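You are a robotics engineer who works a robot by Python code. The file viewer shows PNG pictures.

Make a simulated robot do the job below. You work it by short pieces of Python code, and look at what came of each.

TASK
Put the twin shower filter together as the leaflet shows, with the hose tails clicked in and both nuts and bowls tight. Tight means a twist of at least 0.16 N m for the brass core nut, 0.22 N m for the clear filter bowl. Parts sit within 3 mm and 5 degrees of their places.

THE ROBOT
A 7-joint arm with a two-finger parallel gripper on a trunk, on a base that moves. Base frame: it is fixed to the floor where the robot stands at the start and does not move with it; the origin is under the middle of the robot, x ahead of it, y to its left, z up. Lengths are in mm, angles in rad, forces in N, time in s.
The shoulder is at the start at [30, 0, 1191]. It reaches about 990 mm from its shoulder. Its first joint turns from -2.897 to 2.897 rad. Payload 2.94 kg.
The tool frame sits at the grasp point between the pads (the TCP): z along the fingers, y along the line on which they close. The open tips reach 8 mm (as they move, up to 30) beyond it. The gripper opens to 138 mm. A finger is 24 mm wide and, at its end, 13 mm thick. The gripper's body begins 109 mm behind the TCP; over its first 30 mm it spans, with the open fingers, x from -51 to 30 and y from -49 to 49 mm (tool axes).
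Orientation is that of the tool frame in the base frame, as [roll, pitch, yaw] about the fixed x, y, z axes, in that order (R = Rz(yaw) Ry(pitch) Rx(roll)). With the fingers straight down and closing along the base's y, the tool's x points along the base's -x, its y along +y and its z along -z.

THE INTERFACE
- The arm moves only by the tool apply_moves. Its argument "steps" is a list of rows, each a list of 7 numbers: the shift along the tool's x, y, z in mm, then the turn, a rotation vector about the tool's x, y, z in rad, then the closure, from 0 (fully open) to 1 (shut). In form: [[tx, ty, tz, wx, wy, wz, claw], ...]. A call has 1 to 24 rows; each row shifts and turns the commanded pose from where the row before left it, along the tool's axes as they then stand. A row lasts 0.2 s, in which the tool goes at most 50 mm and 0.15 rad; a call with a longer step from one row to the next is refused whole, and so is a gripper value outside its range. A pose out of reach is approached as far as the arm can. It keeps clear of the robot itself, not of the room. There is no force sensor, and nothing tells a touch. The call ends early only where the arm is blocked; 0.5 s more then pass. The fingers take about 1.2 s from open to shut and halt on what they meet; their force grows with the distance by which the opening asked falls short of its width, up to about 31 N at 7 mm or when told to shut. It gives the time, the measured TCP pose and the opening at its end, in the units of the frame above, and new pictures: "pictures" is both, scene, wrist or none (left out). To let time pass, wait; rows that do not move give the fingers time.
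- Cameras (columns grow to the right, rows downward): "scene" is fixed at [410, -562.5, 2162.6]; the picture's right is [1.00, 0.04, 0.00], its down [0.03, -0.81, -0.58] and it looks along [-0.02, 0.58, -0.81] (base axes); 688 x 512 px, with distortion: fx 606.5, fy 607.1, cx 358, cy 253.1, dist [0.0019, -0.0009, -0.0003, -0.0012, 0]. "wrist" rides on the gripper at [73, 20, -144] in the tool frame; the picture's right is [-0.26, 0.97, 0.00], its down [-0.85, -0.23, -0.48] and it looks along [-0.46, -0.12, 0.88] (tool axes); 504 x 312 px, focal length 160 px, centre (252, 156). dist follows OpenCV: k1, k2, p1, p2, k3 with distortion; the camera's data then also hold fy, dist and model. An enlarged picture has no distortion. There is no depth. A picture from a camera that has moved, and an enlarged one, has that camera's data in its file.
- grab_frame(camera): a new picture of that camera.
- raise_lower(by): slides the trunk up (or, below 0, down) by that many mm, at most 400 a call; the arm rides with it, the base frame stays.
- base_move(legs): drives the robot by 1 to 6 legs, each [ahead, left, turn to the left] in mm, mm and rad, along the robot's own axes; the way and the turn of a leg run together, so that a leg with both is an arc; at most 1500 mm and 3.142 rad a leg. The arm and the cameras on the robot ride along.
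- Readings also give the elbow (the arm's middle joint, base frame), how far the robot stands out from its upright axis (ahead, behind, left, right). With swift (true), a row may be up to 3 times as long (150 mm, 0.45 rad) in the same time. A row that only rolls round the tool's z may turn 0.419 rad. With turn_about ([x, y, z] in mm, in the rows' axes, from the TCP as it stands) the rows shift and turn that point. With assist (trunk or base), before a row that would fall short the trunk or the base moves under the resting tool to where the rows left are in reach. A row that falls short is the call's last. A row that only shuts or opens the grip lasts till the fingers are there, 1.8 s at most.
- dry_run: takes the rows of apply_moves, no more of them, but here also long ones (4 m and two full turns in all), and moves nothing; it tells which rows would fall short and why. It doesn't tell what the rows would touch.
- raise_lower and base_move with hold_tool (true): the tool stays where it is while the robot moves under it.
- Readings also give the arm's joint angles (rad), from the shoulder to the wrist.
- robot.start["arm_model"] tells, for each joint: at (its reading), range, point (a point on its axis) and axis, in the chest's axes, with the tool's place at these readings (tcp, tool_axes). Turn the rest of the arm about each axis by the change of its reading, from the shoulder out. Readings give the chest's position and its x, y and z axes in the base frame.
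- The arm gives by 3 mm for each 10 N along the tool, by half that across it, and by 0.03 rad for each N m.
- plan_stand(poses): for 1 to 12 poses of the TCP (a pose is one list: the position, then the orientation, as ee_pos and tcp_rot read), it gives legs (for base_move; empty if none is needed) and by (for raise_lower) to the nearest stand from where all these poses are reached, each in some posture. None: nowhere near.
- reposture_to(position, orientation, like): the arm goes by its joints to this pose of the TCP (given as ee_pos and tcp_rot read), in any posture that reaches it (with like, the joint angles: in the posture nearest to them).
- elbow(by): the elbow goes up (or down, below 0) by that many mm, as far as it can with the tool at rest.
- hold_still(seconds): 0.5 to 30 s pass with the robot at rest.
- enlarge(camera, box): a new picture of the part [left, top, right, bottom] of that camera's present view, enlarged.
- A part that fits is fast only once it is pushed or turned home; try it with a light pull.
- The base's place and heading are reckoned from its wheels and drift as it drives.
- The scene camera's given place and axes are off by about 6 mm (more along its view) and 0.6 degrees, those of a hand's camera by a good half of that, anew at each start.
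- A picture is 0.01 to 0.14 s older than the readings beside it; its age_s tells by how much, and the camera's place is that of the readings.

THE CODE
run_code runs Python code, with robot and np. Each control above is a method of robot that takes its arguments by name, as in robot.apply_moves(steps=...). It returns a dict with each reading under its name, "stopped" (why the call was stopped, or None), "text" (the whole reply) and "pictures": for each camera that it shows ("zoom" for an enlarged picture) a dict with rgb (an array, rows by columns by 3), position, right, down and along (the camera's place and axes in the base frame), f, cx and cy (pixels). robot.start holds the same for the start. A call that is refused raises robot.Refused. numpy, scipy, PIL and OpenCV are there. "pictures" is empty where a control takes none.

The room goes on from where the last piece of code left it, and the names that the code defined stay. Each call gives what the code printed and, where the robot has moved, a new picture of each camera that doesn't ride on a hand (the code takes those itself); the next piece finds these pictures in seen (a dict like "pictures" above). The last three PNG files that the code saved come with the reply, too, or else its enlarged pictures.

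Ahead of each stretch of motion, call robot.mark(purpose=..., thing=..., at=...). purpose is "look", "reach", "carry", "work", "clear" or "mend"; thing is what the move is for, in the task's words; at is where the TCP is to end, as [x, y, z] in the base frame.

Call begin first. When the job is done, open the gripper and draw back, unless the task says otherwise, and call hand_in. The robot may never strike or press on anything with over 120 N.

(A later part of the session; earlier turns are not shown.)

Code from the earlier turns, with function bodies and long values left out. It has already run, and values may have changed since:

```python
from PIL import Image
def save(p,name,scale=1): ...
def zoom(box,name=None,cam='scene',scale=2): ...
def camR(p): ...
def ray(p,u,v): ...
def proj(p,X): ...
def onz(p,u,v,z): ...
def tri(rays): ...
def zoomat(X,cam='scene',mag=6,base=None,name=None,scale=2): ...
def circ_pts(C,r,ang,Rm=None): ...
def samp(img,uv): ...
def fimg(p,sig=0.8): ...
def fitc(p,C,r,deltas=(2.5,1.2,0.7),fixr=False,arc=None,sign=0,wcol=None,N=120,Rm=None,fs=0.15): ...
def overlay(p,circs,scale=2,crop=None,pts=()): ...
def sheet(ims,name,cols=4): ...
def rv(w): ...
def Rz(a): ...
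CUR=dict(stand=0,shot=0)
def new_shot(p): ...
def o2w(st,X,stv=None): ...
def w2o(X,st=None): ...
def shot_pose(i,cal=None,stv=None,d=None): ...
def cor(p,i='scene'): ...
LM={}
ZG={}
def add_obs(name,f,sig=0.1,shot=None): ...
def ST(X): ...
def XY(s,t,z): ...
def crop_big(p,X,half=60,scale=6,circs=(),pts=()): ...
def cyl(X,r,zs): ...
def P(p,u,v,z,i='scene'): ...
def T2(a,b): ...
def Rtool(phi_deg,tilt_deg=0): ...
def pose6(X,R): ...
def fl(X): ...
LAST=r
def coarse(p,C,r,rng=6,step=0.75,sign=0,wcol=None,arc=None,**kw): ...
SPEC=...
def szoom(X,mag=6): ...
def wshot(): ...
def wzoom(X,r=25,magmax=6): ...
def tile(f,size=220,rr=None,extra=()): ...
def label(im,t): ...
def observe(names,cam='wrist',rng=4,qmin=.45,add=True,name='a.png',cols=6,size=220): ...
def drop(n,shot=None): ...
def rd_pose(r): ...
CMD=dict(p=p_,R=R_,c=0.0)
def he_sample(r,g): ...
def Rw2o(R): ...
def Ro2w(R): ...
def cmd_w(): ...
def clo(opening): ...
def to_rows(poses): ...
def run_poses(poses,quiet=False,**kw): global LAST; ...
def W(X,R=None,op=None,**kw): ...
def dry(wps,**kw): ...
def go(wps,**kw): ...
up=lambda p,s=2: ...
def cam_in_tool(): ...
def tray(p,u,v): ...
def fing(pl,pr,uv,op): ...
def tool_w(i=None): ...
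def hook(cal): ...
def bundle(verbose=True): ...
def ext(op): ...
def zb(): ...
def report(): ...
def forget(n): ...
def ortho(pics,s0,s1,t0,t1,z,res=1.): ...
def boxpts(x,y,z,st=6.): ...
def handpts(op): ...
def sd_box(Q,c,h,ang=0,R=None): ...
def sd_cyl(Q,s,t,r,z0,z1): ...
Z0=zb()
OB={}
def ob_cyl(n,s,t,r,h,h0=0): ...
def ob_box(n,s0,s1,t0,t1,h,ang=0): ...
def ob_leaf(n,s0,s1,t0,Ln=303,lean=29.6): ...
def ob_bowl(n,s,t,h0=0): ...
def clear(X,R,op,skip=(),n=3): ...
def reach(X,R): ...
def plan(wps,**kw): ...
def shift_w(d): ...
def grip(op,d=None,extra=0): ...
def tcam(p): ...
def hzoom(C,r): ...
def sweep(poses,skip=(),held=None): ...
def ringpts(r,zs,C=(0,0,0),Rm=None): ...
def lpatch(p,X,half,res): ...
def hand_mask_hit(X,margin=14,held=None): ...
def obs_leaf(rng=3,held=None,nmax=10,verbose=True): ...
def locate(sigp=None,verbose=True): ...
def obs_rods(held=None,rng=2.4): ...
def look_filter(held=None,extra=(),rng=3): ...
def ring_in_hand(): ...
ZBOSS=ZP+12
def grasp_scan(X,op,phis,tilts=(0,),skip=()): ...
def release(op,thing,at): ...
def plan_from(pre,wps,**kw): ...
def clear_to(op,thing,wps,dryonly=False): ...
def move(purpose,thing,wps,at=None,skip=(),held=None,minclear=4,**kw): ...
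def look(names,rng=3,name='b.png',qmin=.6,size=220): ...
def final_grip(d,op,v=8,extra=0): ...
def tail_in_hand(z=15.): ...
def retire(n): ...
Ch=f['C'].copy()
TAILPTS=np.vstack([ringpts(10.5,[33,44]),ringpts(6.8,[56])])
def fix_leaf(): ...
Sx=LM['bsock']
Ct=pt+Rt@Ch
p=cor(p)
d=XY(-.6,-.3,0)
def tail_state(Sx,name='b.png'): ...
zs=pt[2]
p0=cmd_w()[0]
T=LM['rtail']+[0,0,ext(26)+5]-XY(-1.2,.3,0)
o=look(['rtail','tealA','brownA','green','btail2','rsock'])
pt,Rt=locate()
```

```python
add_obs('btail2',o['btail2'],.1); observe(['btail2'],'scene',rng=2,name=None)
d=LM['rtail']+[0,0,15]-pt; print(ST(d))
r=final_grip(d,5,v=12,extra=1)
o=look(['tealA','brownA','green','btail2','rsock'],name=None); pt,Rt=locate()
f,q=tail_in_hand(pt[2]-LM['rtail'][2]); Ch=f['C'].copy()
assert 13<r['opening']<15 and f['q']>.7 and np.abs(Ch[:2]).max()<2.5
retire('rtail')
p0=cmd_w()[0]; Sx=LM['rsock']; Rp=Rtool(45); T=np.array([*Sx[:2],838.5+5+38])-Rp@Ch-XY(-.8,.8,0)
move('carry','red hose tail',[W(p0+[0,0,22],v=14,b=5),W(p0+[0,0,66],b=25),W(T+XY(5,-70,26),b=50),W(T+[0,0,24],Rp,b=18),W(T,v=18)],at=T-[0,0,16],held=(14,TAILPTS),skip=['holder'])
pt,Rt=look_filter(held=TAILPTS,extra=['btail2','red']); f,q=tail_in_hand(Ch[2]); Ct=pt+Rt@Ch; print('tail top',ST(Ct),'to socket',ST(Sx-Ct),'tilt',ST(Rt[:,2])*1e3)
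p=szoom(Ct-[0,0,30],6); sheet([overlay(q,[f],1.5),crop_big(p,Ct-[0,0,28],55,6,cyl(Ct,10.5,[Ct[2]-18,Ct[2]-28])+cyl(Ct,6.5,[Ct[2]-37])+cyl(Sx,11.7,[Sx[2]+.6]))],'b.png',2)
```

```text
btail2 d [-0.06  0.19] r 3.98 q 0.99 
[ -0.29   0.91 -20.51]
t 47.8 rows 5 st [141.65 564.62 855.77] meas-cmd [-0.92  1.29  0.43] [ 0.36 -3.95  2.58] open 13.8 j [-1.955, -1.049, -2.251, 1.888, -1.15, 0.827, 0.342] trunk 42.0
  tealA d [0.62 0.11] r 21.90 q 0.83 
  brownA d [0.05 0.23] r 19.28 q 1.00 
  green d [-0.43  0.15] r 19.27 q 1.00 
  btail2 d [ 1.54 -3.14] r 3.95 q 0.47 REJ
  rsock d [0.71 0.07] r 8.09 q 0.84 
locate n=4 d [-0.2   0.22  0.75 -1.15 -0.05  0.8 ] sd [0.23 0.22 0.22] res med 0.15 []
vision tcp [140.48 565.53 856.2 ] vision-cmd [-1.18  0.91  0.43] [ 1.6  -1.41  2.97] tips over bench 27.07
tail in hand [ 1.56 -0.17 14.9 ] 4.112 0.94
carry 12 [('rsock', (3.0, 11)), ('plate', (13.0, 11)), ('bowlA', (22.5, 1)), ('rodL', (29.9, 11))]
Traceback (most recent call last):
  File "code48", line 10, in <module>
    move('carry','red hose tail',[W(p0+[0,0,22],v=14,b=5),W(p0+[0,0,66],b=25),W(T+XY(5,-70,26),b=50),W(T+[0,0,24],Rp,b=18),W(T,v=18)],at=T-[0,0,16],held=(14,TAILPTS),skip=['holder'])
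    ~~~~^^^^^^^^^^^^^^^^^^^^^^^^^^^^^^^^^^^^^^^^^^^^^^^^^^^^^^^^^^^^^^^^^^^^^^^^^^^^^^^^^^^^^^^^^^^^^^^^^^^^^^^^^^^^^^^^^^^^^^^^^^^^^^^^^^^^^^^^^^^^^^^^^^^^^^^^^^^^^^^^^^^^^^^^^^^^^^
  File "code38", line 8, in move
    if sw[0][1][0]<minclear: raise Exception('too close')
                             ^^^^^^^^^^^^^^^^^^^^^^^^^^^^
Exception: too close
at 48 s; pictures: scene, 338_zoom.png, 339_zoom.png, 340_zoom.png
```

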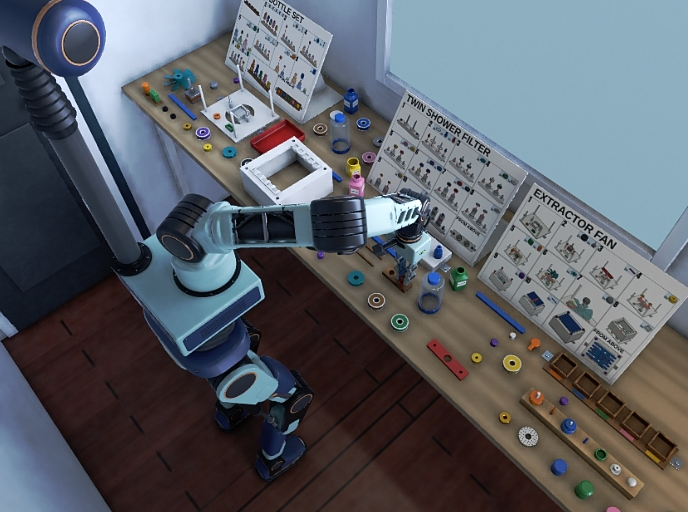

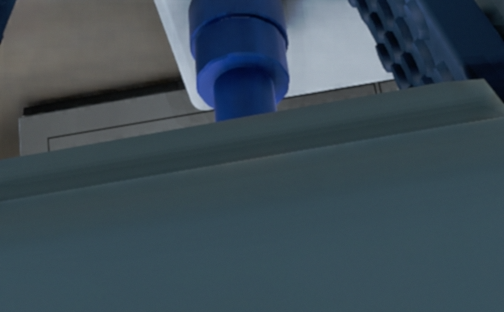

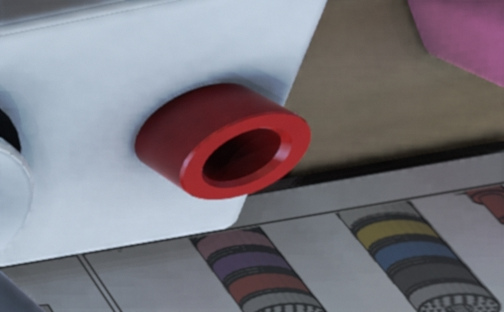

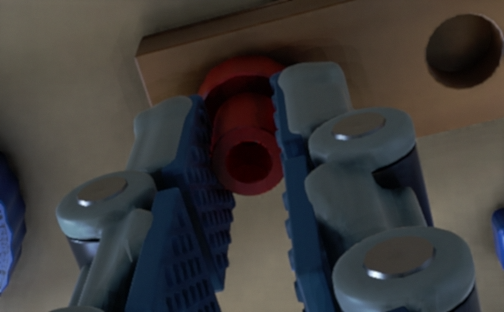

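```python
T=T+[0,0,2]
move('carry','red hose tail',[W(p0+[0,0,22],v=14,b=5),W(p0+[0,0,66],b=25),W(T+XY(5,-70,26),b=50),W(T+[0,0,24],Rp,b=18),W(T,v=18)],at=T-[0,0,18],held=(14,TAILPTS),skip=['holder'])
pt,Rt=look_filter(held=TAILPTS,extra=['btail2','red']); f,q=tail_in_hand(Ch[2]); Ct=pt+Rt@Ch; print('tail top',ST(Ct),'to socket',ST(Sx-Ct),'tilt',ST(Rt[:,2])*1e3)
p=szoom(Ct-[0,0,30],6); sheet([overlay(q,[f],1.5),crop_big(p,Ct-[0,0,28],55,6,cyl(Ct,10.5,[Ct[2]-18,Ct[2]-28])+cyl(Ct,6.5,[Ct[2]-37])+cyl(Sx,11.7,[Sx[2]+.6]))],'b.png',2)
```

```text
carry 12 [('rsock', (5.0, 11)), ('plate', (15.0, 11)), ('bowlA', (22.5, 1)), ('rodL', (29.9, 11))]
t 50.7 rows 12 st [-80.03 688.11 898.4 ] meas-cmd [-1.86  2.7  -0.4 ] [ 1.75 -2.51  2.97] open 13.8 j [-2.491, -1.082, -2.176, 1.651, -1.042, 1.0, 0.681] trunk 42.0
[('rodL', np.float64(3.05), 1.0), ('rodR', np.float64(3.09), 0.95)]
leaf 8 of 8
  btail2 d [-0.62  0.82] r 4.04 q 1.00 
  red d [-0.55  1.27] r 19.33 q 1.00 
locate n=12 d [ 0.11 -1.29  0.25  0.47  1.64  2.1 ] sd [0.14 0.14 0.12] res med 0.19 [('lf9', 0.4), ('lf14', 0.38), ('btail2', 0.38)]
vision tcp [-81.6  689.92 898.77] vision-cmd [-1.56  1.81  0.37] [3.27 1.36 5.45] tips over bench 69.64
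tail in hand [ 1.18 -0.04 14.9 ] 6.261 0.36
tail top [-81.43 688.41 883.86] to socket [  0.77  -1.06 -46.11] tilt [  -1.37    3.27 -999.99]
at 51 s; pictures: scene, b.png
```

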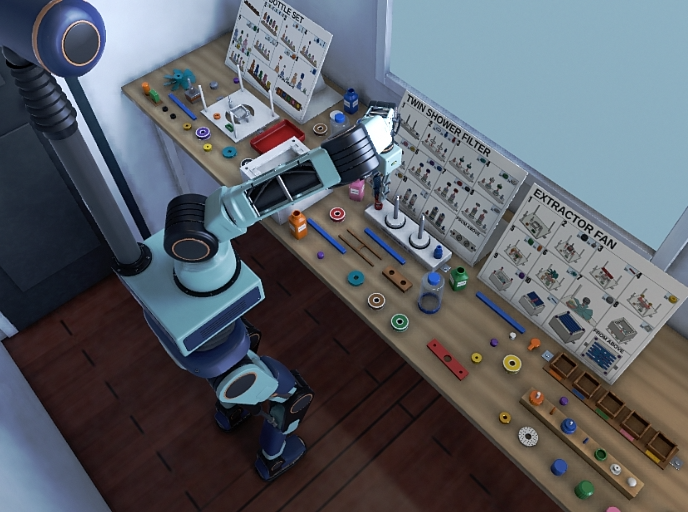

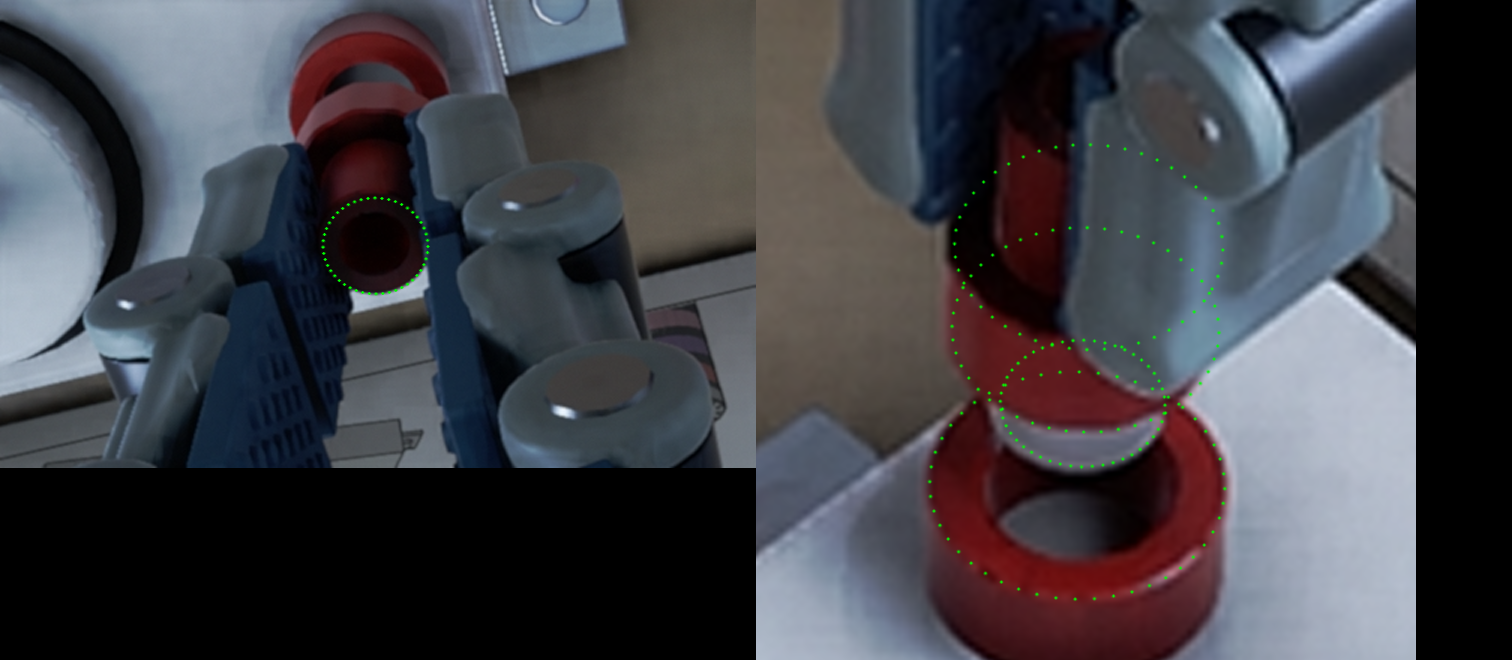

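```python
p0=cmd_w()[0]; d=XY(1.0,-.85,0)
go([W(p0+d+[0,0,-4],b=2,v=7),W(p0+d+[0,0,-13],v=6)])
robot.mark(purpose='work',thing='red hose tail',at=fl(w2o(p0+d+[0,0,-17.6])))
go([W(p0+d+[0,0,-24],v=4)])
pt,Rt=tail_state(Sx,'a.png'); zs=pt[2]
if (pt+Rt@Ch)[2]<867.2:
    p0=cmd_w()[0]; go([W([p0[0],p0[1],zs-.4+2.6],v=5)])
    pt,Rt=tail_state(Sx); print('rose by',pt[2]-zs)
```

```text
t 51.6 rows 3 st [-79.03 687.26 885.4 ] meas-cmd [-1.39  1.91  3.6 ] [ 3.19 -3.9   2.97] open 13.8 j [-2.492, -1.096, -2.189, 1.655, -1.058, 0.983, 0.689] trunk 42.0
t 52.3 rows 3 st [-79.03 687.26 874.4 ] meas-cmd [-2.73  3.82  6.2 ] [ 6.87 -4.4   2.98] open 13.8 j [-2.498, -1.108, -2.199, 1.655, -1.072, 0.969, 0.698] trunk 42.0
[('rodL', np.float64(3.04), 0.97), ('rodR', np.float64(3.04), 0.97)]
leaf 5 of 7
  btail2 d [-3.12 -0.26] r 4.04 q 1.00 
locate n=8 d [ 1.31 -1.62  1.06  1.55  0.16  0.53] sd [0.16 0.16 0.14] res med 0.14 [('lf9', 0.58), ('lf11', 0.41), ('lf12', 0.54)]
vision tcp [-80.8  688.87 881.63] vision-cmd [-1.76  1.61  7.23] [8.28 1.49 3.74] tips over bench 52.50
tail top (if no slip) [-80.64 687.44 866.72] to socket [ -0.02  -0.09 -28.97]
t 52.9 rows 2 st [-79.03 687.26 883.83] meas-cmd [-2.66  3.89 -3.23] [ 7.53 -2.27  2.98] open 13.8 j [-2.494, -1.103, -2.196, 1.662, -1.072, 0.967, 0.698] trunk 42.0
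[('rodL', np.float64(2.99), 0.98), ('rodR', np.float64(3.03), 0.97)]
leaf 5 of 7
  btail2 d [-3.19 -0.37] r 4.04 q 1.00 
locate n=8 d [ 1.28 -1.64  1.05  1.76 -0.17  0.67] sd [0.16 0.16 0.14] res med 0.14 [('lf9', 0.59), ('lf11', 0.43), ('lf12', 0.53)]
vision tcp [-80.75 688.89 881.65] vision-cmd [-1.71  1.63 -2.18] [7.67 2.91 4.02] tips over bench 52.52
tail top (if no slip) [-80.61 687.44 866.74] to socket [ -0.05  -0.09 -28.99]
rose by 0.02385499181139039
at 53 s; pictures: scene, a.png, b.png
```

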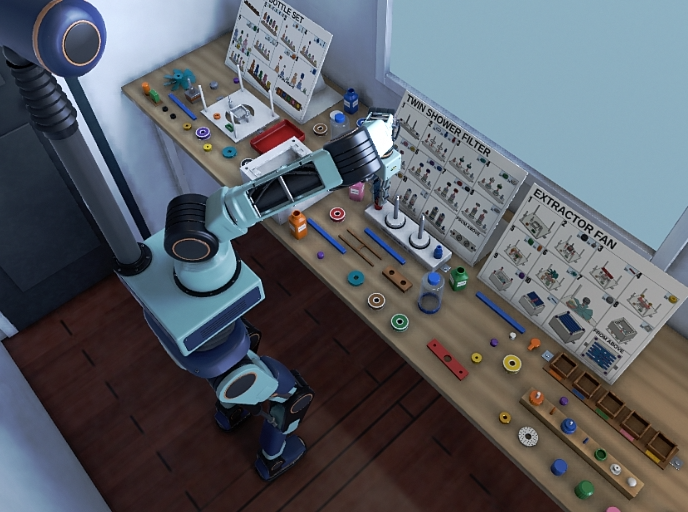

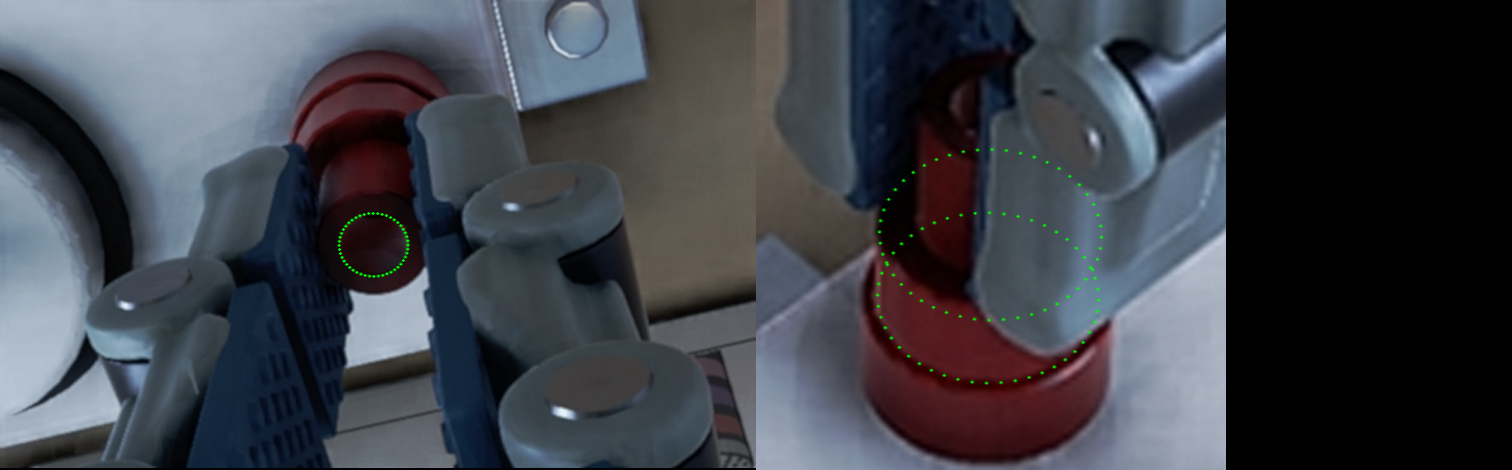

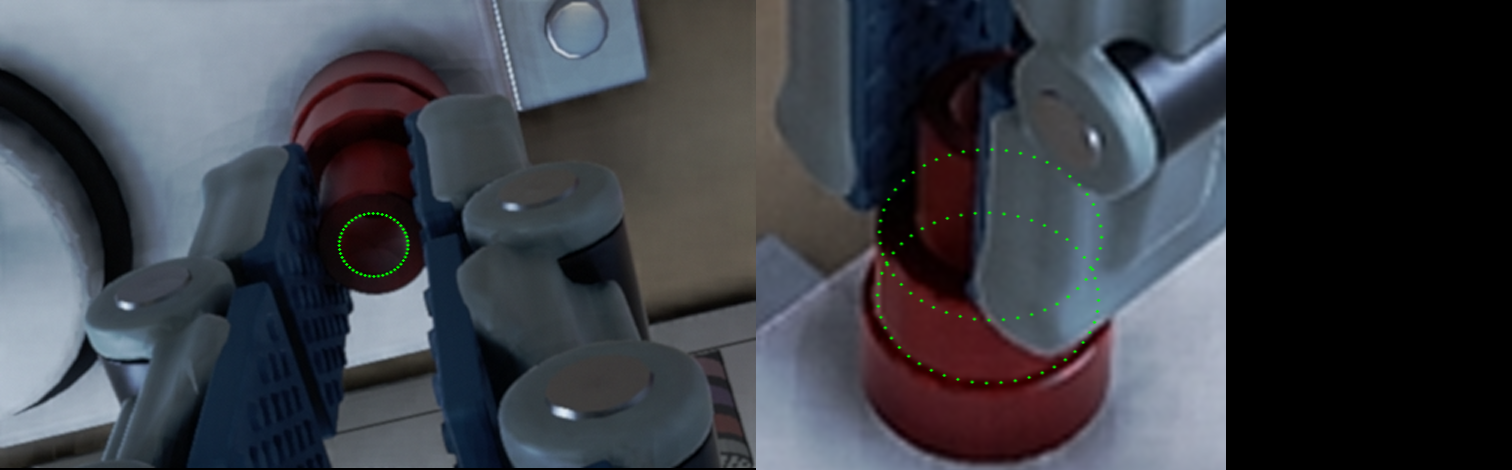

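```python
LM['rtail2']=np.array([*Sx[:2],866.4]); ZG.update(btail2='tail2',rtail2='tail2')
s,t,_=ST(Sx); OB['rtail2']=lambda Q,s=s,t=t:np.minimum(sd_cyl(Q,s,t,10.5,Z0+38,Z0+50),sd_cyl(Q,s,t,7,Z0+38,Z0+68))
HP={}
_handpts=handpts
def handpts(op):
    k=round(op*2)/2
    if k not in HP: HP[k]=_handpts(k)
    return HP[k]
def grasp_T(X,R,op,hlow):
    """TCP so that the lowest tip corner is hlow over the bench and the pads are centred on the part's axis"""
    tip=np.array([X[0],X[1],zb()+hlow+12*abs(R[2,0])]); tip[:2]+=(R[:2,2]/abs(R[2,2]))*4
    return tip-R[:,2]*ext(op)
def best_grasps(n,sh_st,op=58,hlow=4,skip=(),Lmax=695,tilts=range(-28,29,4),phis=range(-180,180,8),top=6):
    X=LM[n]; sh=XY(*sh_st); out=[]
    near={k:f for k,f in OB.items() if k!=n and k not in skip and f(ST(X)[None]+np.array([[0,0,0],[0,0,120],[0,0,240]])).min()<170}
    for tl in tilts:
        for phi in phis:
            R=Rtool(phi,tl); T=grasp_T(X,R,op,hlow); L=np.linalg.norm(T-272*R[:,2]-sh)
            if L>Lmax: continue
            Q=ST(handpts(op)@R.T+T); d=min((float(f(Q).min()),k) for k,f in near.items()); out.append((round(d[0],1),d[1],phi,tl,int(L)))
    res=[]
    for tl in sorted(set(abs(o_[3]) for o_ in out))[:top]:
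        for sg_ in ([1,-1] if tl else [1]):
            c=[o_ for o_ in out if o_[3]==sg_*tl]
            if c: res.append(max(c))
    print(n,sh_st,res)
shC=ST(o2w(1,np.array(LAST['chest position'])+30*np.array(LAST['chest axes'])[0])); print(shC)
shC=(round(shC[0]),round(shC[1]),1191)
best_grasps('white',shC); best_grasps('white',(-290,160,1191)); best_grasps('pink',shC,top=3); best_grasps('yellow',shC,top=3)
best_grasps('blue',shC,skip=['white','pink'],tilts=range(-36,37,4)); best_grasps('blue',(-290,160,1191),skip=['white','pink']); best_grasps('strB',shC,skip=['white','pink','blue'],hlow=3); best_grasps('strB',(-290,160,1191),skip=['white','pink','blue'],hlow=3,top=3)
for n in ['tealB','purple','black','red']: best_grasps(n,shC,top=2)
```

```text
[ -89.51  160.08 1191.47]
white (-90, 160, 1191) [(14.1, 'leafB', 52, 24, 692), (15.1, 'bowlB', -124, -24, 689), (13.9, 'leafB', 52, 28, 677), (11.2, 'leafB', -132, -28, 681)]
white (-290, 160, 1191) [(10.7, 'facemist', 84, 8, 693), (10.1, 'leafB', -100, -8, 692), (13.9, 'leafB', 76, 12, 672), (13.2, 'facemist', -100, -12, 674), (15.5, 'facemist', 76, 16, 654), (17.6, 'facemist', -108, -16, 653), (19.0, 'bowlB', 68, 20, 633), (18.6, 'leafB', -116, -20, 632), (14.1, 'leafB', 52, 24, 615), (15.1, 'bowlB', -124, -24, 614), (13.9, 'leafB', 52, 28, 598), (11.2, 'leafB', -132, -28, 600)]
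pink (-90, 160, 1191) [(8.3, 'leaf', 60, 0, 677), (9.6, 'leaf', -84, 4, 694), (9.9, 'cream', 100, -4, 693), (9.2, 'cream', 4, 8, 655), (4.1, 'leaf', -108, -8, 638)]
yellow (-90, 160, 1191) [(25.2, 'ocap', -12, 8, 681), (24.8, 'pcap1', 172, -8, 681), (25.1, 'ocap', -12, 12, 661), (23.7, 'pcap1', 172, -12, 661), (24.9, 'pcap1', -12, 16, 642), (23.3, 'ocap', 164, -16, 643)]
blue (-90, 160, 1191) [(10.5, 'bowlB', 44, 24, 694), (7.8, 'bowlB', -92, -24, 694), (2.8, 'bowlB', 92, 28, 684), (3.0, 'bowlB', -84, -28, 689), (7.4, 'bowlB', 100, 32, 684), (8.4, 'window', -76, -32, 691), (7.9, 'window', 108, 36, 691), (10.8, 'window', -76, -36, 682)]
blue (-290, 160, 1191) [(17.5, 'window', 60, 12, 694), (-1.9, 'window', -116, -12, 694), (13.1, 'facemist', 44, 16, 674), (8.3, 'window', -92, -16, 691), (14.0, 'facemist', 44, 20, 656), (10.7, 'facemist', -156, -20, 668), (10.5, 'bowlB', 44, 24, 638), (7.8, 'bowlB', -92, -24, 665), (7.8, 'bowlB', 100, 28, 675), (6.1, 'window', -76, -28, 683)]
strB (-90, 160, 1191) [(22.4, 'bowlB', 52, 16, 680), (16.4, 'bowlB', -148, -16, 689), (18.7, 'leaf', 60, 20, 660), (18.5, 'bowlB', -124, -20, 661), (17.0, 'leaf', 60, 24, 643), (14.2, 'bowlB', -124, -24, 643), (15.5, 'leaf', 60, 28, 626), (11.9, 'bowlB', -124, -28, 626)]
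strB (-290, 160, 1191) [(25.2, 'window', 44, 8, 694), (-13.4, 'window', -140, -8, 694), (29.0, 'bowlB', 52, 12, 675), (19.1, 'window', -180, -12, 693), (22.4, 'bowlB', 52, 16, 656), (16.5, 'bowlB', -172, -16, 672)]
tealB (-90, 160, 1191) [(21.7, 'black', 44, 0, 604), (22.3, 'ynut2', 44, 4, 592), (21.9, 'black', 44, -4, 616)]
purple (-90, 160, 1191) [(14.7, 'nutB', 100, 4, 677), (14.9, 'ynut2', -12, -4, 688), (14.5, 'nutB', 100, 8, 657), (14.6, 'ynut2', -12, -8, 680)]
black (-90, 160, 1191) [(16.8, 'housing', 84, 0, 542), (19.0, 'housing', 4, 4, 542), (17.8, 'tray', -180, -4, 544)]
red (-90, 160, 1191) [(25.0, 'plate', 92, 0, 445), (25.1, 'plate', 92, 4, 430), (25.4, 'plate', 92, -4, 461)]
at 53 s; pictures: none, as the robot has not moved
```

```python
HT=dict(tealA=10,tealB=10,strA=8,strB=8)
def grasp_T(X,R,op,hlow):
    sa=-R[2,0]; xc=np.sign(sa)*min(5,abs(sa)*15)
    tip=np.array([X[0],X[1],zb()+hlow+(12-abs(xc))*abs(sa)])
    return tip-R[:,0]*xc-R[:,2]*ext(op)
def pre_T(n,R,op,hlow):
    G=grasp_T(LM[n],R,44,hlow); return G,G+[0,0,HT.get(n,16)+7-hlow]
ARM_ERR=XY(-1,.7,.3)
def near_lms(X,rad=260): return [k for k in SPEC if k in LM and np.linalg.norm(LM[k]-X)<rad and k not in('rodL','rodR','rsock','bsock')]
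def look_pick(n,rng=3,name='b.png'):
    wshot(); he_sample(LAST,CUR['w']); names=[n]+[k for k in near_lms(LM[n]) if k!=n and not hand_mask_hit(LM[k],SPEC[k][0]*.6)]
    o=observe(names[:7],rng=rng,name=name,qmin=.7,size=180); pt,Rt=locate()
    if n in o:
        f=o[n]; p=cor(f['p'],CUR['wi']); d=(f['C']-f['p']['position'])@camR(f['p']); d=camR(p)@d; X=p['position']+d*(LM[n][2]-p['position'][2])/d[2]
        print(n,'seen',ST(X),'map',ST(LM[n]),'q %.2f'%f['q']); return pt,Rt,X,f['q']
    return pt,Rt,None,0
p0=cmd_w()[0]; Rg=Rtool(45); G,T=pre_T('tealA',Rg,58,3.4)
clear_to(26,'red hose tail',[W(p0+[0,0,14],b=8),W(p0+XY(2,-24,26))])
move('reach','teal disc',[W(p0+XY(15,-75,26),b=40),W(T+[0,0,35]-ARM_ERR,Rg,op=58,b=28),W(T-ARM_ERR,v=18)],at=G)
pt,Rt,X,qq=look_pick('tealA'); save(CUR['w'],'w.png',2)
```

```text
clear 4 [('rtail2', (-0.5, 0)), ('rsock', (16.5, 0)), ('bossL', (21.1, 0)), ('rodL', (22.2, 2))]
t 54.4 rows 4 st [-77.03 663.26 909.83] meas-cmd [-0.55  1.97  0.77] [ 1.08 -4.64  3.96] open 25.9 j [-2.431, -1.023, -2.15, 1.761, -1.04, 0.977, 0.712] trunk 42.0
reach 9 [('tealA', (10.1, 8)), ('rtail2', (17.5, 0)), ('brownA', (25.0, 8)), ('rodL', (25.2, 0))]
t 56.7 rows 9 st [ 42.38 485.28 845.94] meas-cmd [ 1.58  2.5  -1.64] [ 1.03 -1.81  3.97] open 57.5 j [-1.997, -0.927, -2.288, 2.272, -1.377, 0.661, 0.778] trunk 42.0
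  tealA d [-0.16  1.35] r 22.12 q 0.81 
  brownA d [0.21 1.77] r 19.44 q 1.00 
  green d [0.44 1.79] r 19.42 q 1.00 
  red d [-0.73  2.03] r 19.39 q 1.00 
  btail2 d [-0.92 -2.37] r 3.92 q 0.56 REJ
  rtail2 d [-4.13  0.04] r 4.50 q 0.65 REJ
locate n=4 d [-0.88 -1.08 -0.47 -0.28  0.34 -0.44] sd [0.24 0.24 0.2 ] res med 0.08 []
vision tcp [ 44.34 485.38 846.09] vision-cmd [1.96 0.1  0.15] [0.69 0.23 3.17] tips over bench 17.77
tealA seen [ 41.31 485.66 809.08] map [ 41.38 485.98 809.08] q 0.81
at 57 s; pictures: scene, b.png, w.png
```

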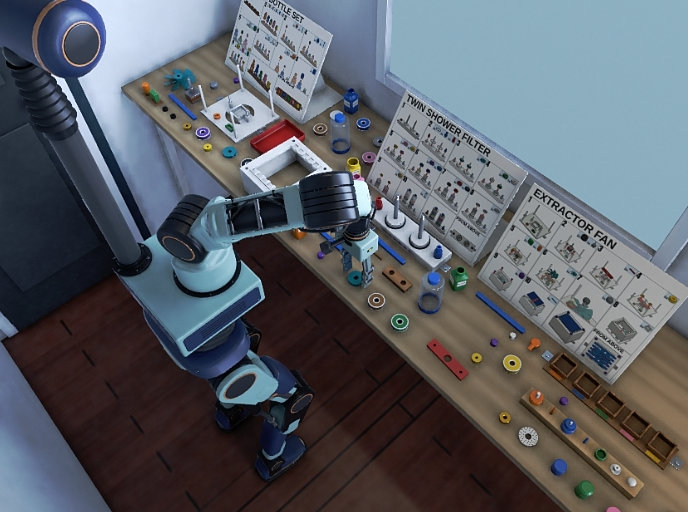

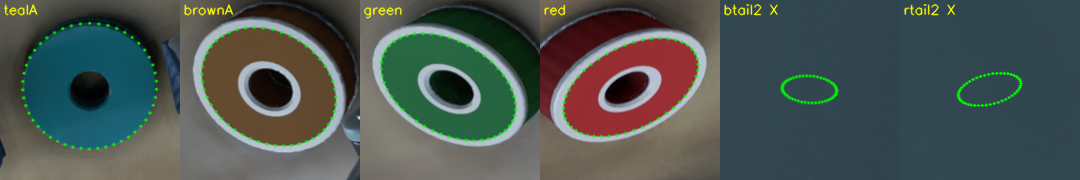

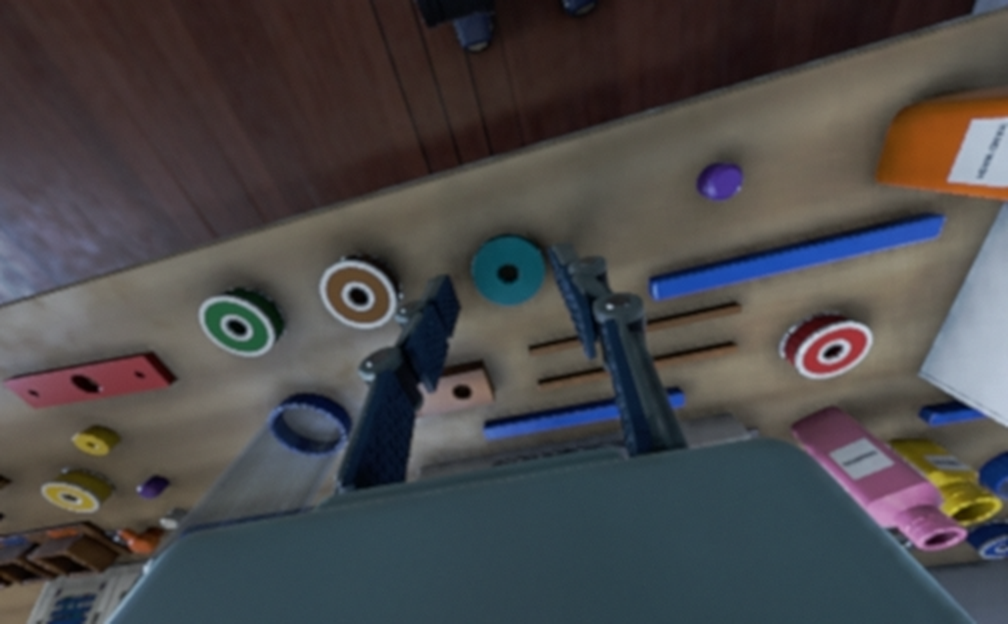

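```python
_hm=hand_mask_hit
def hand_mask_hit(X,margin=14,held=None):
    b=cor(CUR['w'],CUR['wi']); u,v=proj(b,X); m=margin*160/np.linalg.norm(X-b['position'])
    if v+m>np.interp(u,[0,52,90,165,310,390,420,490,504],[330,312,268,248,224,219,240,312,330]): return True
    return _hm(X,margin,held)
G=grasp_T(X,Rg,44,3.4); d=G-pt; print(ST(d))
r=final_grip(d,35,v=10,extra=1)
pt,Rt,X2,qq=look_pick('tealA',name=None); drop('tealA'); pt,Rt=locate()
HELD={}
def disc_in_hand(C0,Rm,n,rng=2.0):
    q=hzoom(C0,28); out=[]
    if n.startswith('teal'): specs=[(21.7,dict(arc=FAR,fixr=False)),(7.4,dict(deltas=(.8,.5)))]
    elif n.startswith('str') or n=='white': specs=[(21.6,dict(arc=FAR)),(7.4,dict(deltas=(.8,.5)))]
    else: r_,kw=SPEC[n]; specs=[(19.4,dict(kw,deltas=(1.5,.8,.5)))]
    C=C0
    for r_,kw in specs:
        f=fitc(q,C,r_,Rm=Rm,**kw); out.append(f); C=f['C']; print('  in hand',f['C'],'r %.2f q %.2f'%(f['r'],f['q']))
    return out,q
def far_arc(Rm):
    a=np.degrees(np.arctan2(*(Rm.T@(-cam_in_tool()[0]))[1::-1])); return [(a-105,a+105)]
Rm=Rt.T; FAR=far_arc(Rm); C0=Rt.T@(X2-pt); fs,q=disc_in_hand(C0,Rm,'tealA'); Image.fromarray(overlay(q,fs,2)).save('a.png')
```

```text
[ -3.03   0.28 -13.45]
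t 58.5 rows 4 st [ 39.35 485.56 832.48] meas-cmd [ 0.44  0.93 -0.28] [ 1.03 -1.81  3.97] open 44.0 j [-1.983, -0.997, -2.265, 2.271, -1.466, 0.705, 0.845] trunk 42.0
  tealA d [-2.4   0.82] r 22.11 q 0.77 
  brownA d [-1.1   1.42] r 19.31 q 1.00 
  green d [-1.5   1.47] r 19.27 q 1.00 
  red d [-0.52  1.13] r 19.31 q 1.00 
locate n=4 d [-0.46 -1.63  0.42 -0.38 -0.   -0.3 ] sd [0.27 0.29 0.21] res med 0.06 [('tealA', 1.54)]
vision tcp [ 39.8  484.56 832.99] vision-cmd [ 0.45 -1.    0.5 ] [ 2.04 -0.82  2.9 ] tips over bench 3.75
tealA seen [ 39.9  485.42 809.08] map [ 41.38 485.98 809.08] q 0.77
locate n=3 d [-0.53 -1.55  0.44 -0.55 -0.08 -0.43] sd [0.27 0.29 0.21] res med 0.02 []
vision tcp [ 39.73 484.56 833.01] vision-cmd [ 0.38 -1.    0.52] [ 1.97 -0.99  2.76] tips over bench 3.77
  in hand [-1.3  -0.03 23.93] r 21.79 q 0.89
  in hand [-1.68 -0.27 23.93] r 7.01 q 0.84
at 59 s; pictures: scene, a.png
```

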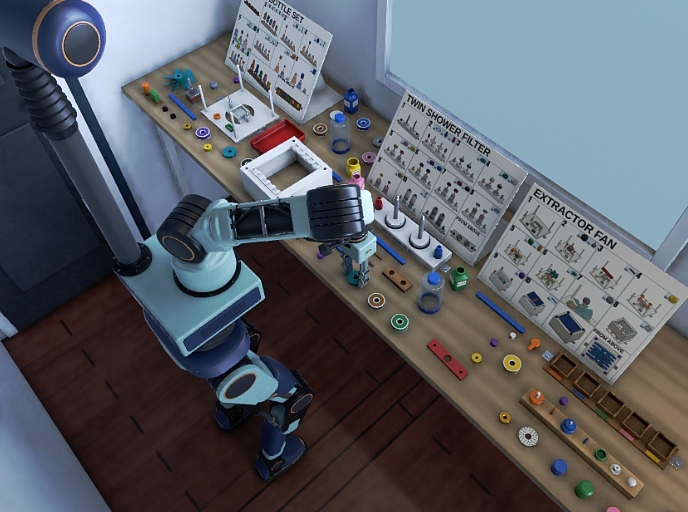

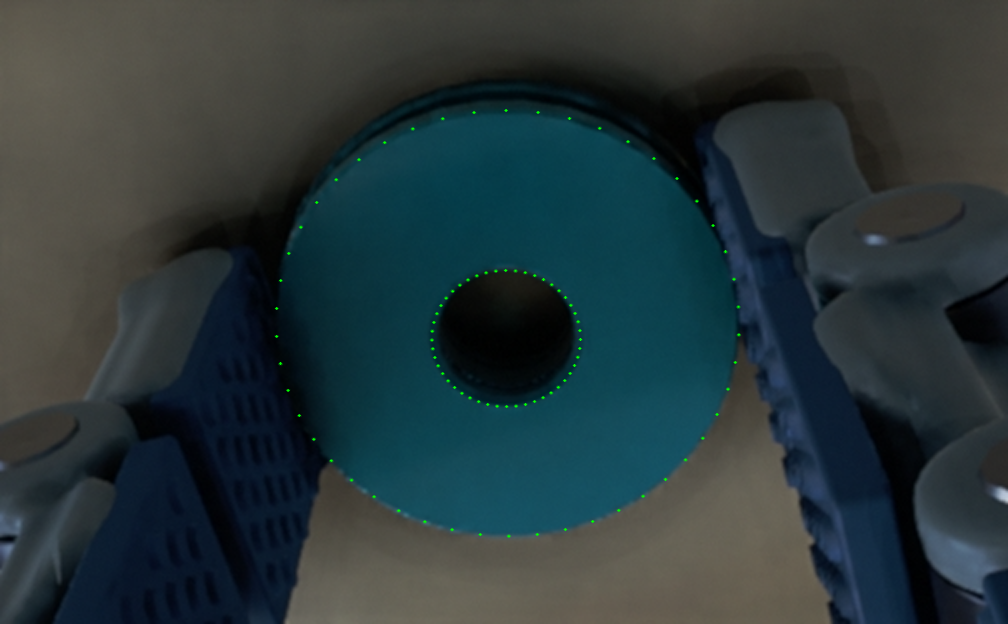

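```python
def hold(n,Ch,Rm):
    h=HT.get(n,16); HELD.clear(); HELD.update(n=n,Ch=np.array(Ch,float),Rm=Rm,h=h,pts=np.vstack([ringpts(r_,[0,-h],Ch,Rm) for r_ in (22,15,8)])); retire(n)
def over_rod(rod,Rp,gap=6.5):
    return LM[rod]+[0,0,gap+HELD['h']]-Rp@HELD['Ch']
STACK=dict(rodL=0.,rodR=0.)
def seat_T(rod,Rp): return np.array([*LM[rod][:2],ZBOSS+STACK[rod]+HELD['h']])-Rp@HELD['Ch']
def check_over(rod,name='b.png'):
    global FAR
    pt,Rt=look_filter(held=HELD['pts'],extra=['btail2','rtail2']); FAR=far_arc(HELD['Rm'])
    fs,q=disc_in_hand(HELD['Ch'],HELD['Rm'],HELD['n']); Cn=np.mean([f['C'] for f in fs if f['q']>.5] or [HELD['Ch']],0)
    Ct=pt+Rt@Cn; nrm=(Rt@HELD['Rm'])[:,2]; Cb=Ct-nrm*HELD['h']; d=LM[rod]-Cb
    print('disc top',ST(Ct),'bottom to rod tip',ST(d),'tilt',ST(nrm)[:2]*1e3,'slip',Cn-HELD['Ch'])
    p=szoom(Ct,6); sheet([overlay(q,fs,1.3),crop_big(p,Ct-[0,0,10],68,3,[(Ct,22),(Cb,22)])],name,2); return pt,Rt,Ct,d
hold('tealA',[-1.4,-.1,23.93],Rm); ZP=zb()+28.5; ZBOSS=ZP+12
p0=cmd_w()[0]; Rp=Rtool(45); T=over_rod('rodR',Rp)-ARM_ERR
move('carry','teal disc',[W(p0+[0,0,50],b=30),W(T+XY(-8,-55,22),b=40),W(T+[0,0,20],Rp,b=16),W(T,v=15)],at=seat_T('rodR',Rp),held=(44,HELD['pts']))
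pt,Rt,Ct,d=check_over('rodR')
```

```text
carry 10 [('rodR', (7.6, 9)), ('brownA', (33.6, 0)), ('H', (36.1, 0)), ('bar3', (47.0, 0))]
t 60.9 rows 10 st [ 82.33 684.32 978.41] meas-cmd [-0.5   3.12 -0.11] [-0.41 -0.43  3.97] open 44.0 j [-2.159, -1.042, -2.021, 1.538, -0.986, 1.204, 0.316] trunk 42.0
[('rodL', np.float64(3.0), 0.87)]
leaf 14 of 14
  btail2 d [-0.28  0.29] r 3.94 q 1.00 
  rtail2 d [-0.26  0.77] r 3.97 q 0.97 
locate n=17 d [ 0.21 -0.69 -0.03  0.63  0.43  1.89] sd [0.21 0.17 0.19] res med 0.08 []
vision tcp [ 82.79 685.18 980.89] vision-cmd [0.45 0.86 2.47] [ 1.13 -1.63  2.05] tips over bench 151.65
  in hand [-1.3  -0.06 23.93] r 21.82 q 0.86
  in hand [-1.67 -0.19 23.93] r 7.02 q 0.82
disc top [ 82.95 686.69 956.96] bottom to rod tip [-1.52 -0.26 -8.68] tilt [-0.64  0.84] slip [-0.08 -0.02  0.  ]
at 61 s; pictures: scene, b.png
```

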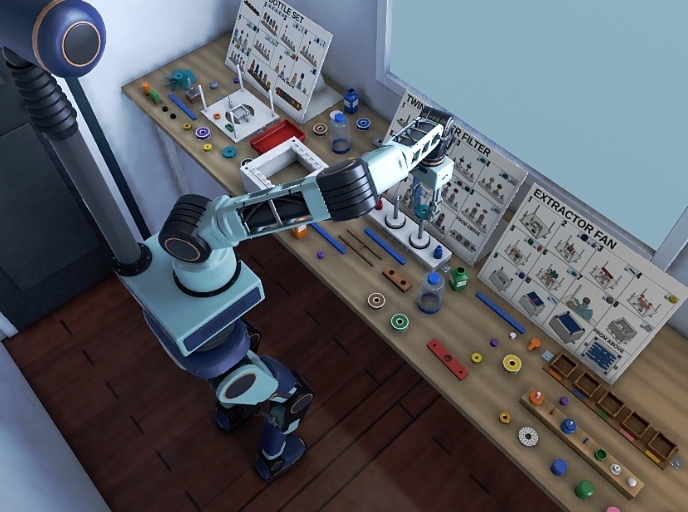

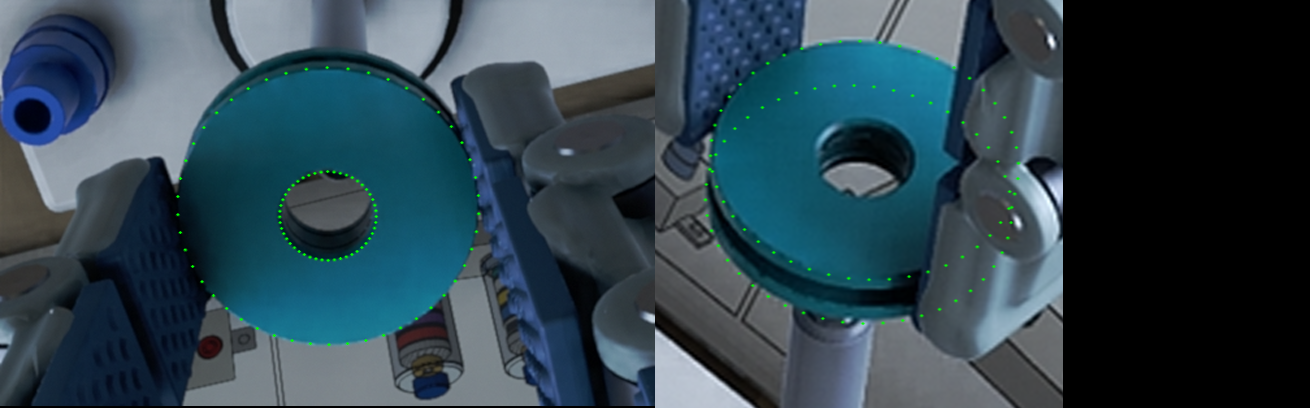

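```python
def zerr(): return rd_pose(LAST)[0][2]-CMD['p'][2]
def thread_down(rod,pt,Ct,d,over=0.3):
    p0=cmd_w()[0]; dd=np.array([d[0],d[1],0.]); bottom=Ct[2]-HELD['h']; seat=ZBOSS+STACK[rod]
    # commanded height that puts the disc's underside at z, with the arm's usual lag going down
    zc=lambda z:pt[2]+(z-bottom)-0.5
    mid=max(LM[rod][2]-15-12,seat+0.)
    last=mid-seat<10
    wps=[W([*(p0+dd)[:2],p0[2]-max(1,min(4,-d[2]-3))],b=2,v=7),W([*(p0+dd)[:2],zc(seat-over) if last else zc(mid)],v=11)]
    r=go(wps)
    if r['stopped'] or (zerr()>4.5 and not last): print('JAM?'); return False
    if not last: r=go([W([*(p0+dd)[:2],zc(seat+8)],v=28,b=3),W([*(p0+dd)[:2],zc(seat-over)],v=7)])
    return not r['stopped']
def check_seat(rod,name='b.png'):
    pt,Rt=look_filter(held=HELD['pts'],extra=['btail2','rtail2'])
    fs,q=disc_in_hand(HELD['Ch'],HELD['Rm'],HELD['n']); Ct=pt+Rt@HELD['Ch']
    print('disc top',ST(Ct),'expected z %.2f'%(ZBOSS+STACK[rod]+HELD['h']),'off axis',ST(Ct-LM[rod])[:2])
    p=szoom(Ct,6); sheet([overlay(q,fs,1.3),crop_big(p,Ct-[0,0,5],100,2,[(Ct,22)])],name,2); return pt,Rt,Ct
ok=thread_down('rodR',pt,Ct,d); pt,Rt,Ct=check_seat('rodR')
```

```text
t 62.1 rows 4 st [ 80.81 684.06 944.71] meas-cmd [ 0.66  3.06 -1.01] [ 1.03 -1.81  3.97] open 44.0 j [-2.173, -1.087, -2.059, 1.557, -1.031, 1.147, 0.342] trunk 42.0
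t 63.4 rows 5 st [ 80.81 684.06 873.18] meas-cmd [0.45 1.01 0.62] [ 3.93 -6.01  0.96] open 44.0 j [-2.208, -1.19, -2.143, 1.557, -1.124, 1.044, 0.384] trunk 42.0
[('rodL', np.float64(2.97), 0.9), ('rodR', np.float64(2.98), 1.0)]
leaf 6 of 7
  rtail2 d [ 0.96 -0.21] r 3.95 q 0.91 
locate n=9 d [-0.14  0.49  0.41 -0.06  0.87  0.4 ] sd [0.14 0.12 0.14] res med 0.05 [('lf9', 0.36)]
vision tcp [ 81.26 684.33 875.09] vision-cmd [0.45 0.27 1.9 ] [ 7.65 -1.06  2.68] tips over bench 45.85
  in hand [-1.1  -0.02 23.93] r 21.96 q 0.44
  in hand [-1.72 -0.17 23.93] r 7.23 q 0.54
disc top [ 81.38 685.91 851.17] expected z 850.05 off axis [-0.05 -0.51]
at 63 s; pictures: scene, b.png
```

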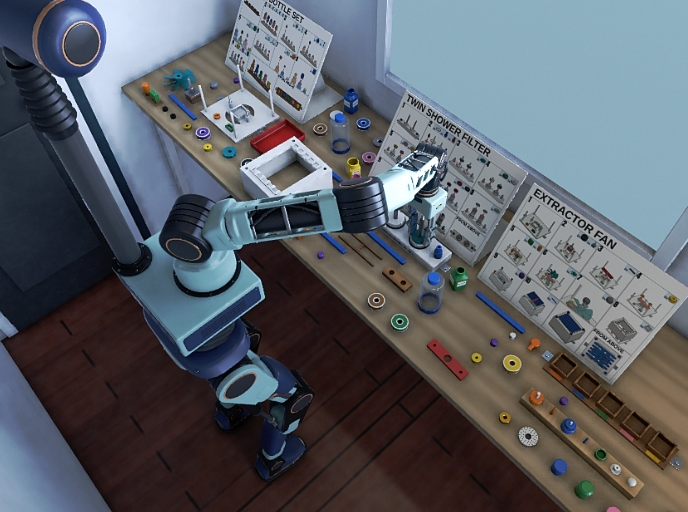

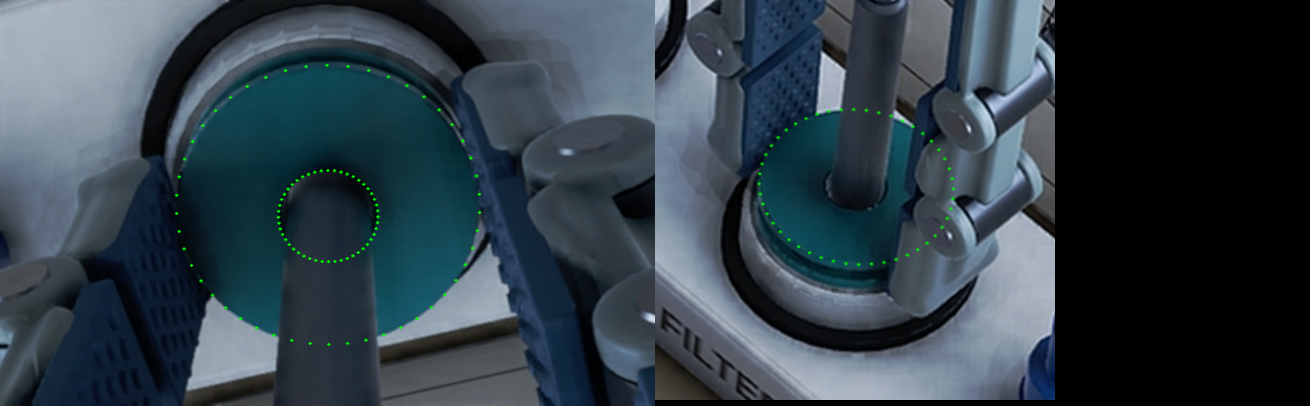

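```python
def placed(rod,ztop):
    STACK[rod]=ztop-ZBOSS; s,t,_=ST(LM[rod]); ob_cyl('stack'+rod[-1],s,t,22,ztop-Z0,40); n=HELD['n']; HELD.clear(); return n
def leave_rod(thing,op=57,up=30,out=40,dryonly=False):
    p0,R0=cmd_w(); u=R0[:,0].copy(); u[2]=0; u/=np.linalg.norm(u)
    return clear_to(op,thing,[W(p0+[0,0,up],b=14),W(p0+u*out+[0,0,up+14])],dryonly)
print({k:round(LM[k][2],2) for k in ['strA','strB','tealB','green','nutA','nutB']},zb())
placed('rodR',Ct[2]); leave_rod('teal disc')
p0=cmd_w()[0]; Rg=Rtool(45); G,T=pre_T('tealB',Rg,58,3.4)
move('reach','teal disc',[W(XY(-20,590,990),b=60),W([*(T-ARM_ERR)[:2],990],Rg,b=70),W(T-ARM_ERR,v=28)],at=G)
pt,Rt,X,qq=look_pick('tealB'); save(CUR['w'],'w.png',2)
```

```text
{'strA': np.float64(808.18), 'strB': np.float64(808.18), 'tealB': np.float64(809.06), 'green': np.float64(815.59), 'nutA': np.float64(813.07), 'nutB': np.float64(813.07)} 799.5535655139556
clear 5 [('stackR', (0.4, 0)), ('bossR', (4.2, 0)), ('btail2', (13.1, 0)), ('plate', (16.2, 0))]
t 65.0 rows 5 st [ 80.81 644.06 917.18] meas-cmd [ 1.67 -1.21 -0.88] [ 6.09 -0.88  3.98] open 57.6 j [-2.087, -1.072, -2.08, 1.728, -1.084, 1.044, 0.405] trunk 42.0
reach 22 [('tealB', (9.9, 21)), ('black', (22.3, 21)), ('ynut2', (23.4, 21)), ('fanbase', (33.4, 21))]
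t 68.4 rows 22 st [-568.62  516.22  845.94] meas-cmd [195.97  27.34 141.76] [ 0.36 -3.95  0.97] open 57.6 j [-2.861, -1.292, -1.604, 1.857, -1.314, 1.464, 1.553] trunk 42.0
  tealB d [0.85 0.34] r 21.86 q 0.84 
  black d [0.71 0.  ] r 19.22 q 1.00 
  purple d [1.11 0.53] r 19.32 q 1.00 
  ynut2 d [0.91 0.46] r 3.35 q 0.97 
locate n=4 d [-0.42  0.16  0.53  0.12  0.19  1.02] sd [0.39 0.4  0.54] res med 0.08 []
vision tcp [-373.22  539.22  988.08] vision-cmd [195.4   23.   142.14] [1.89 0.07 0.2 ] tips over bench 159.76
tealB seen [-569.61  516.98  809.06] map [-569.62  516.92  809.06] q 0.84
at 68 s; pictures: scene, b.png, w.png
```

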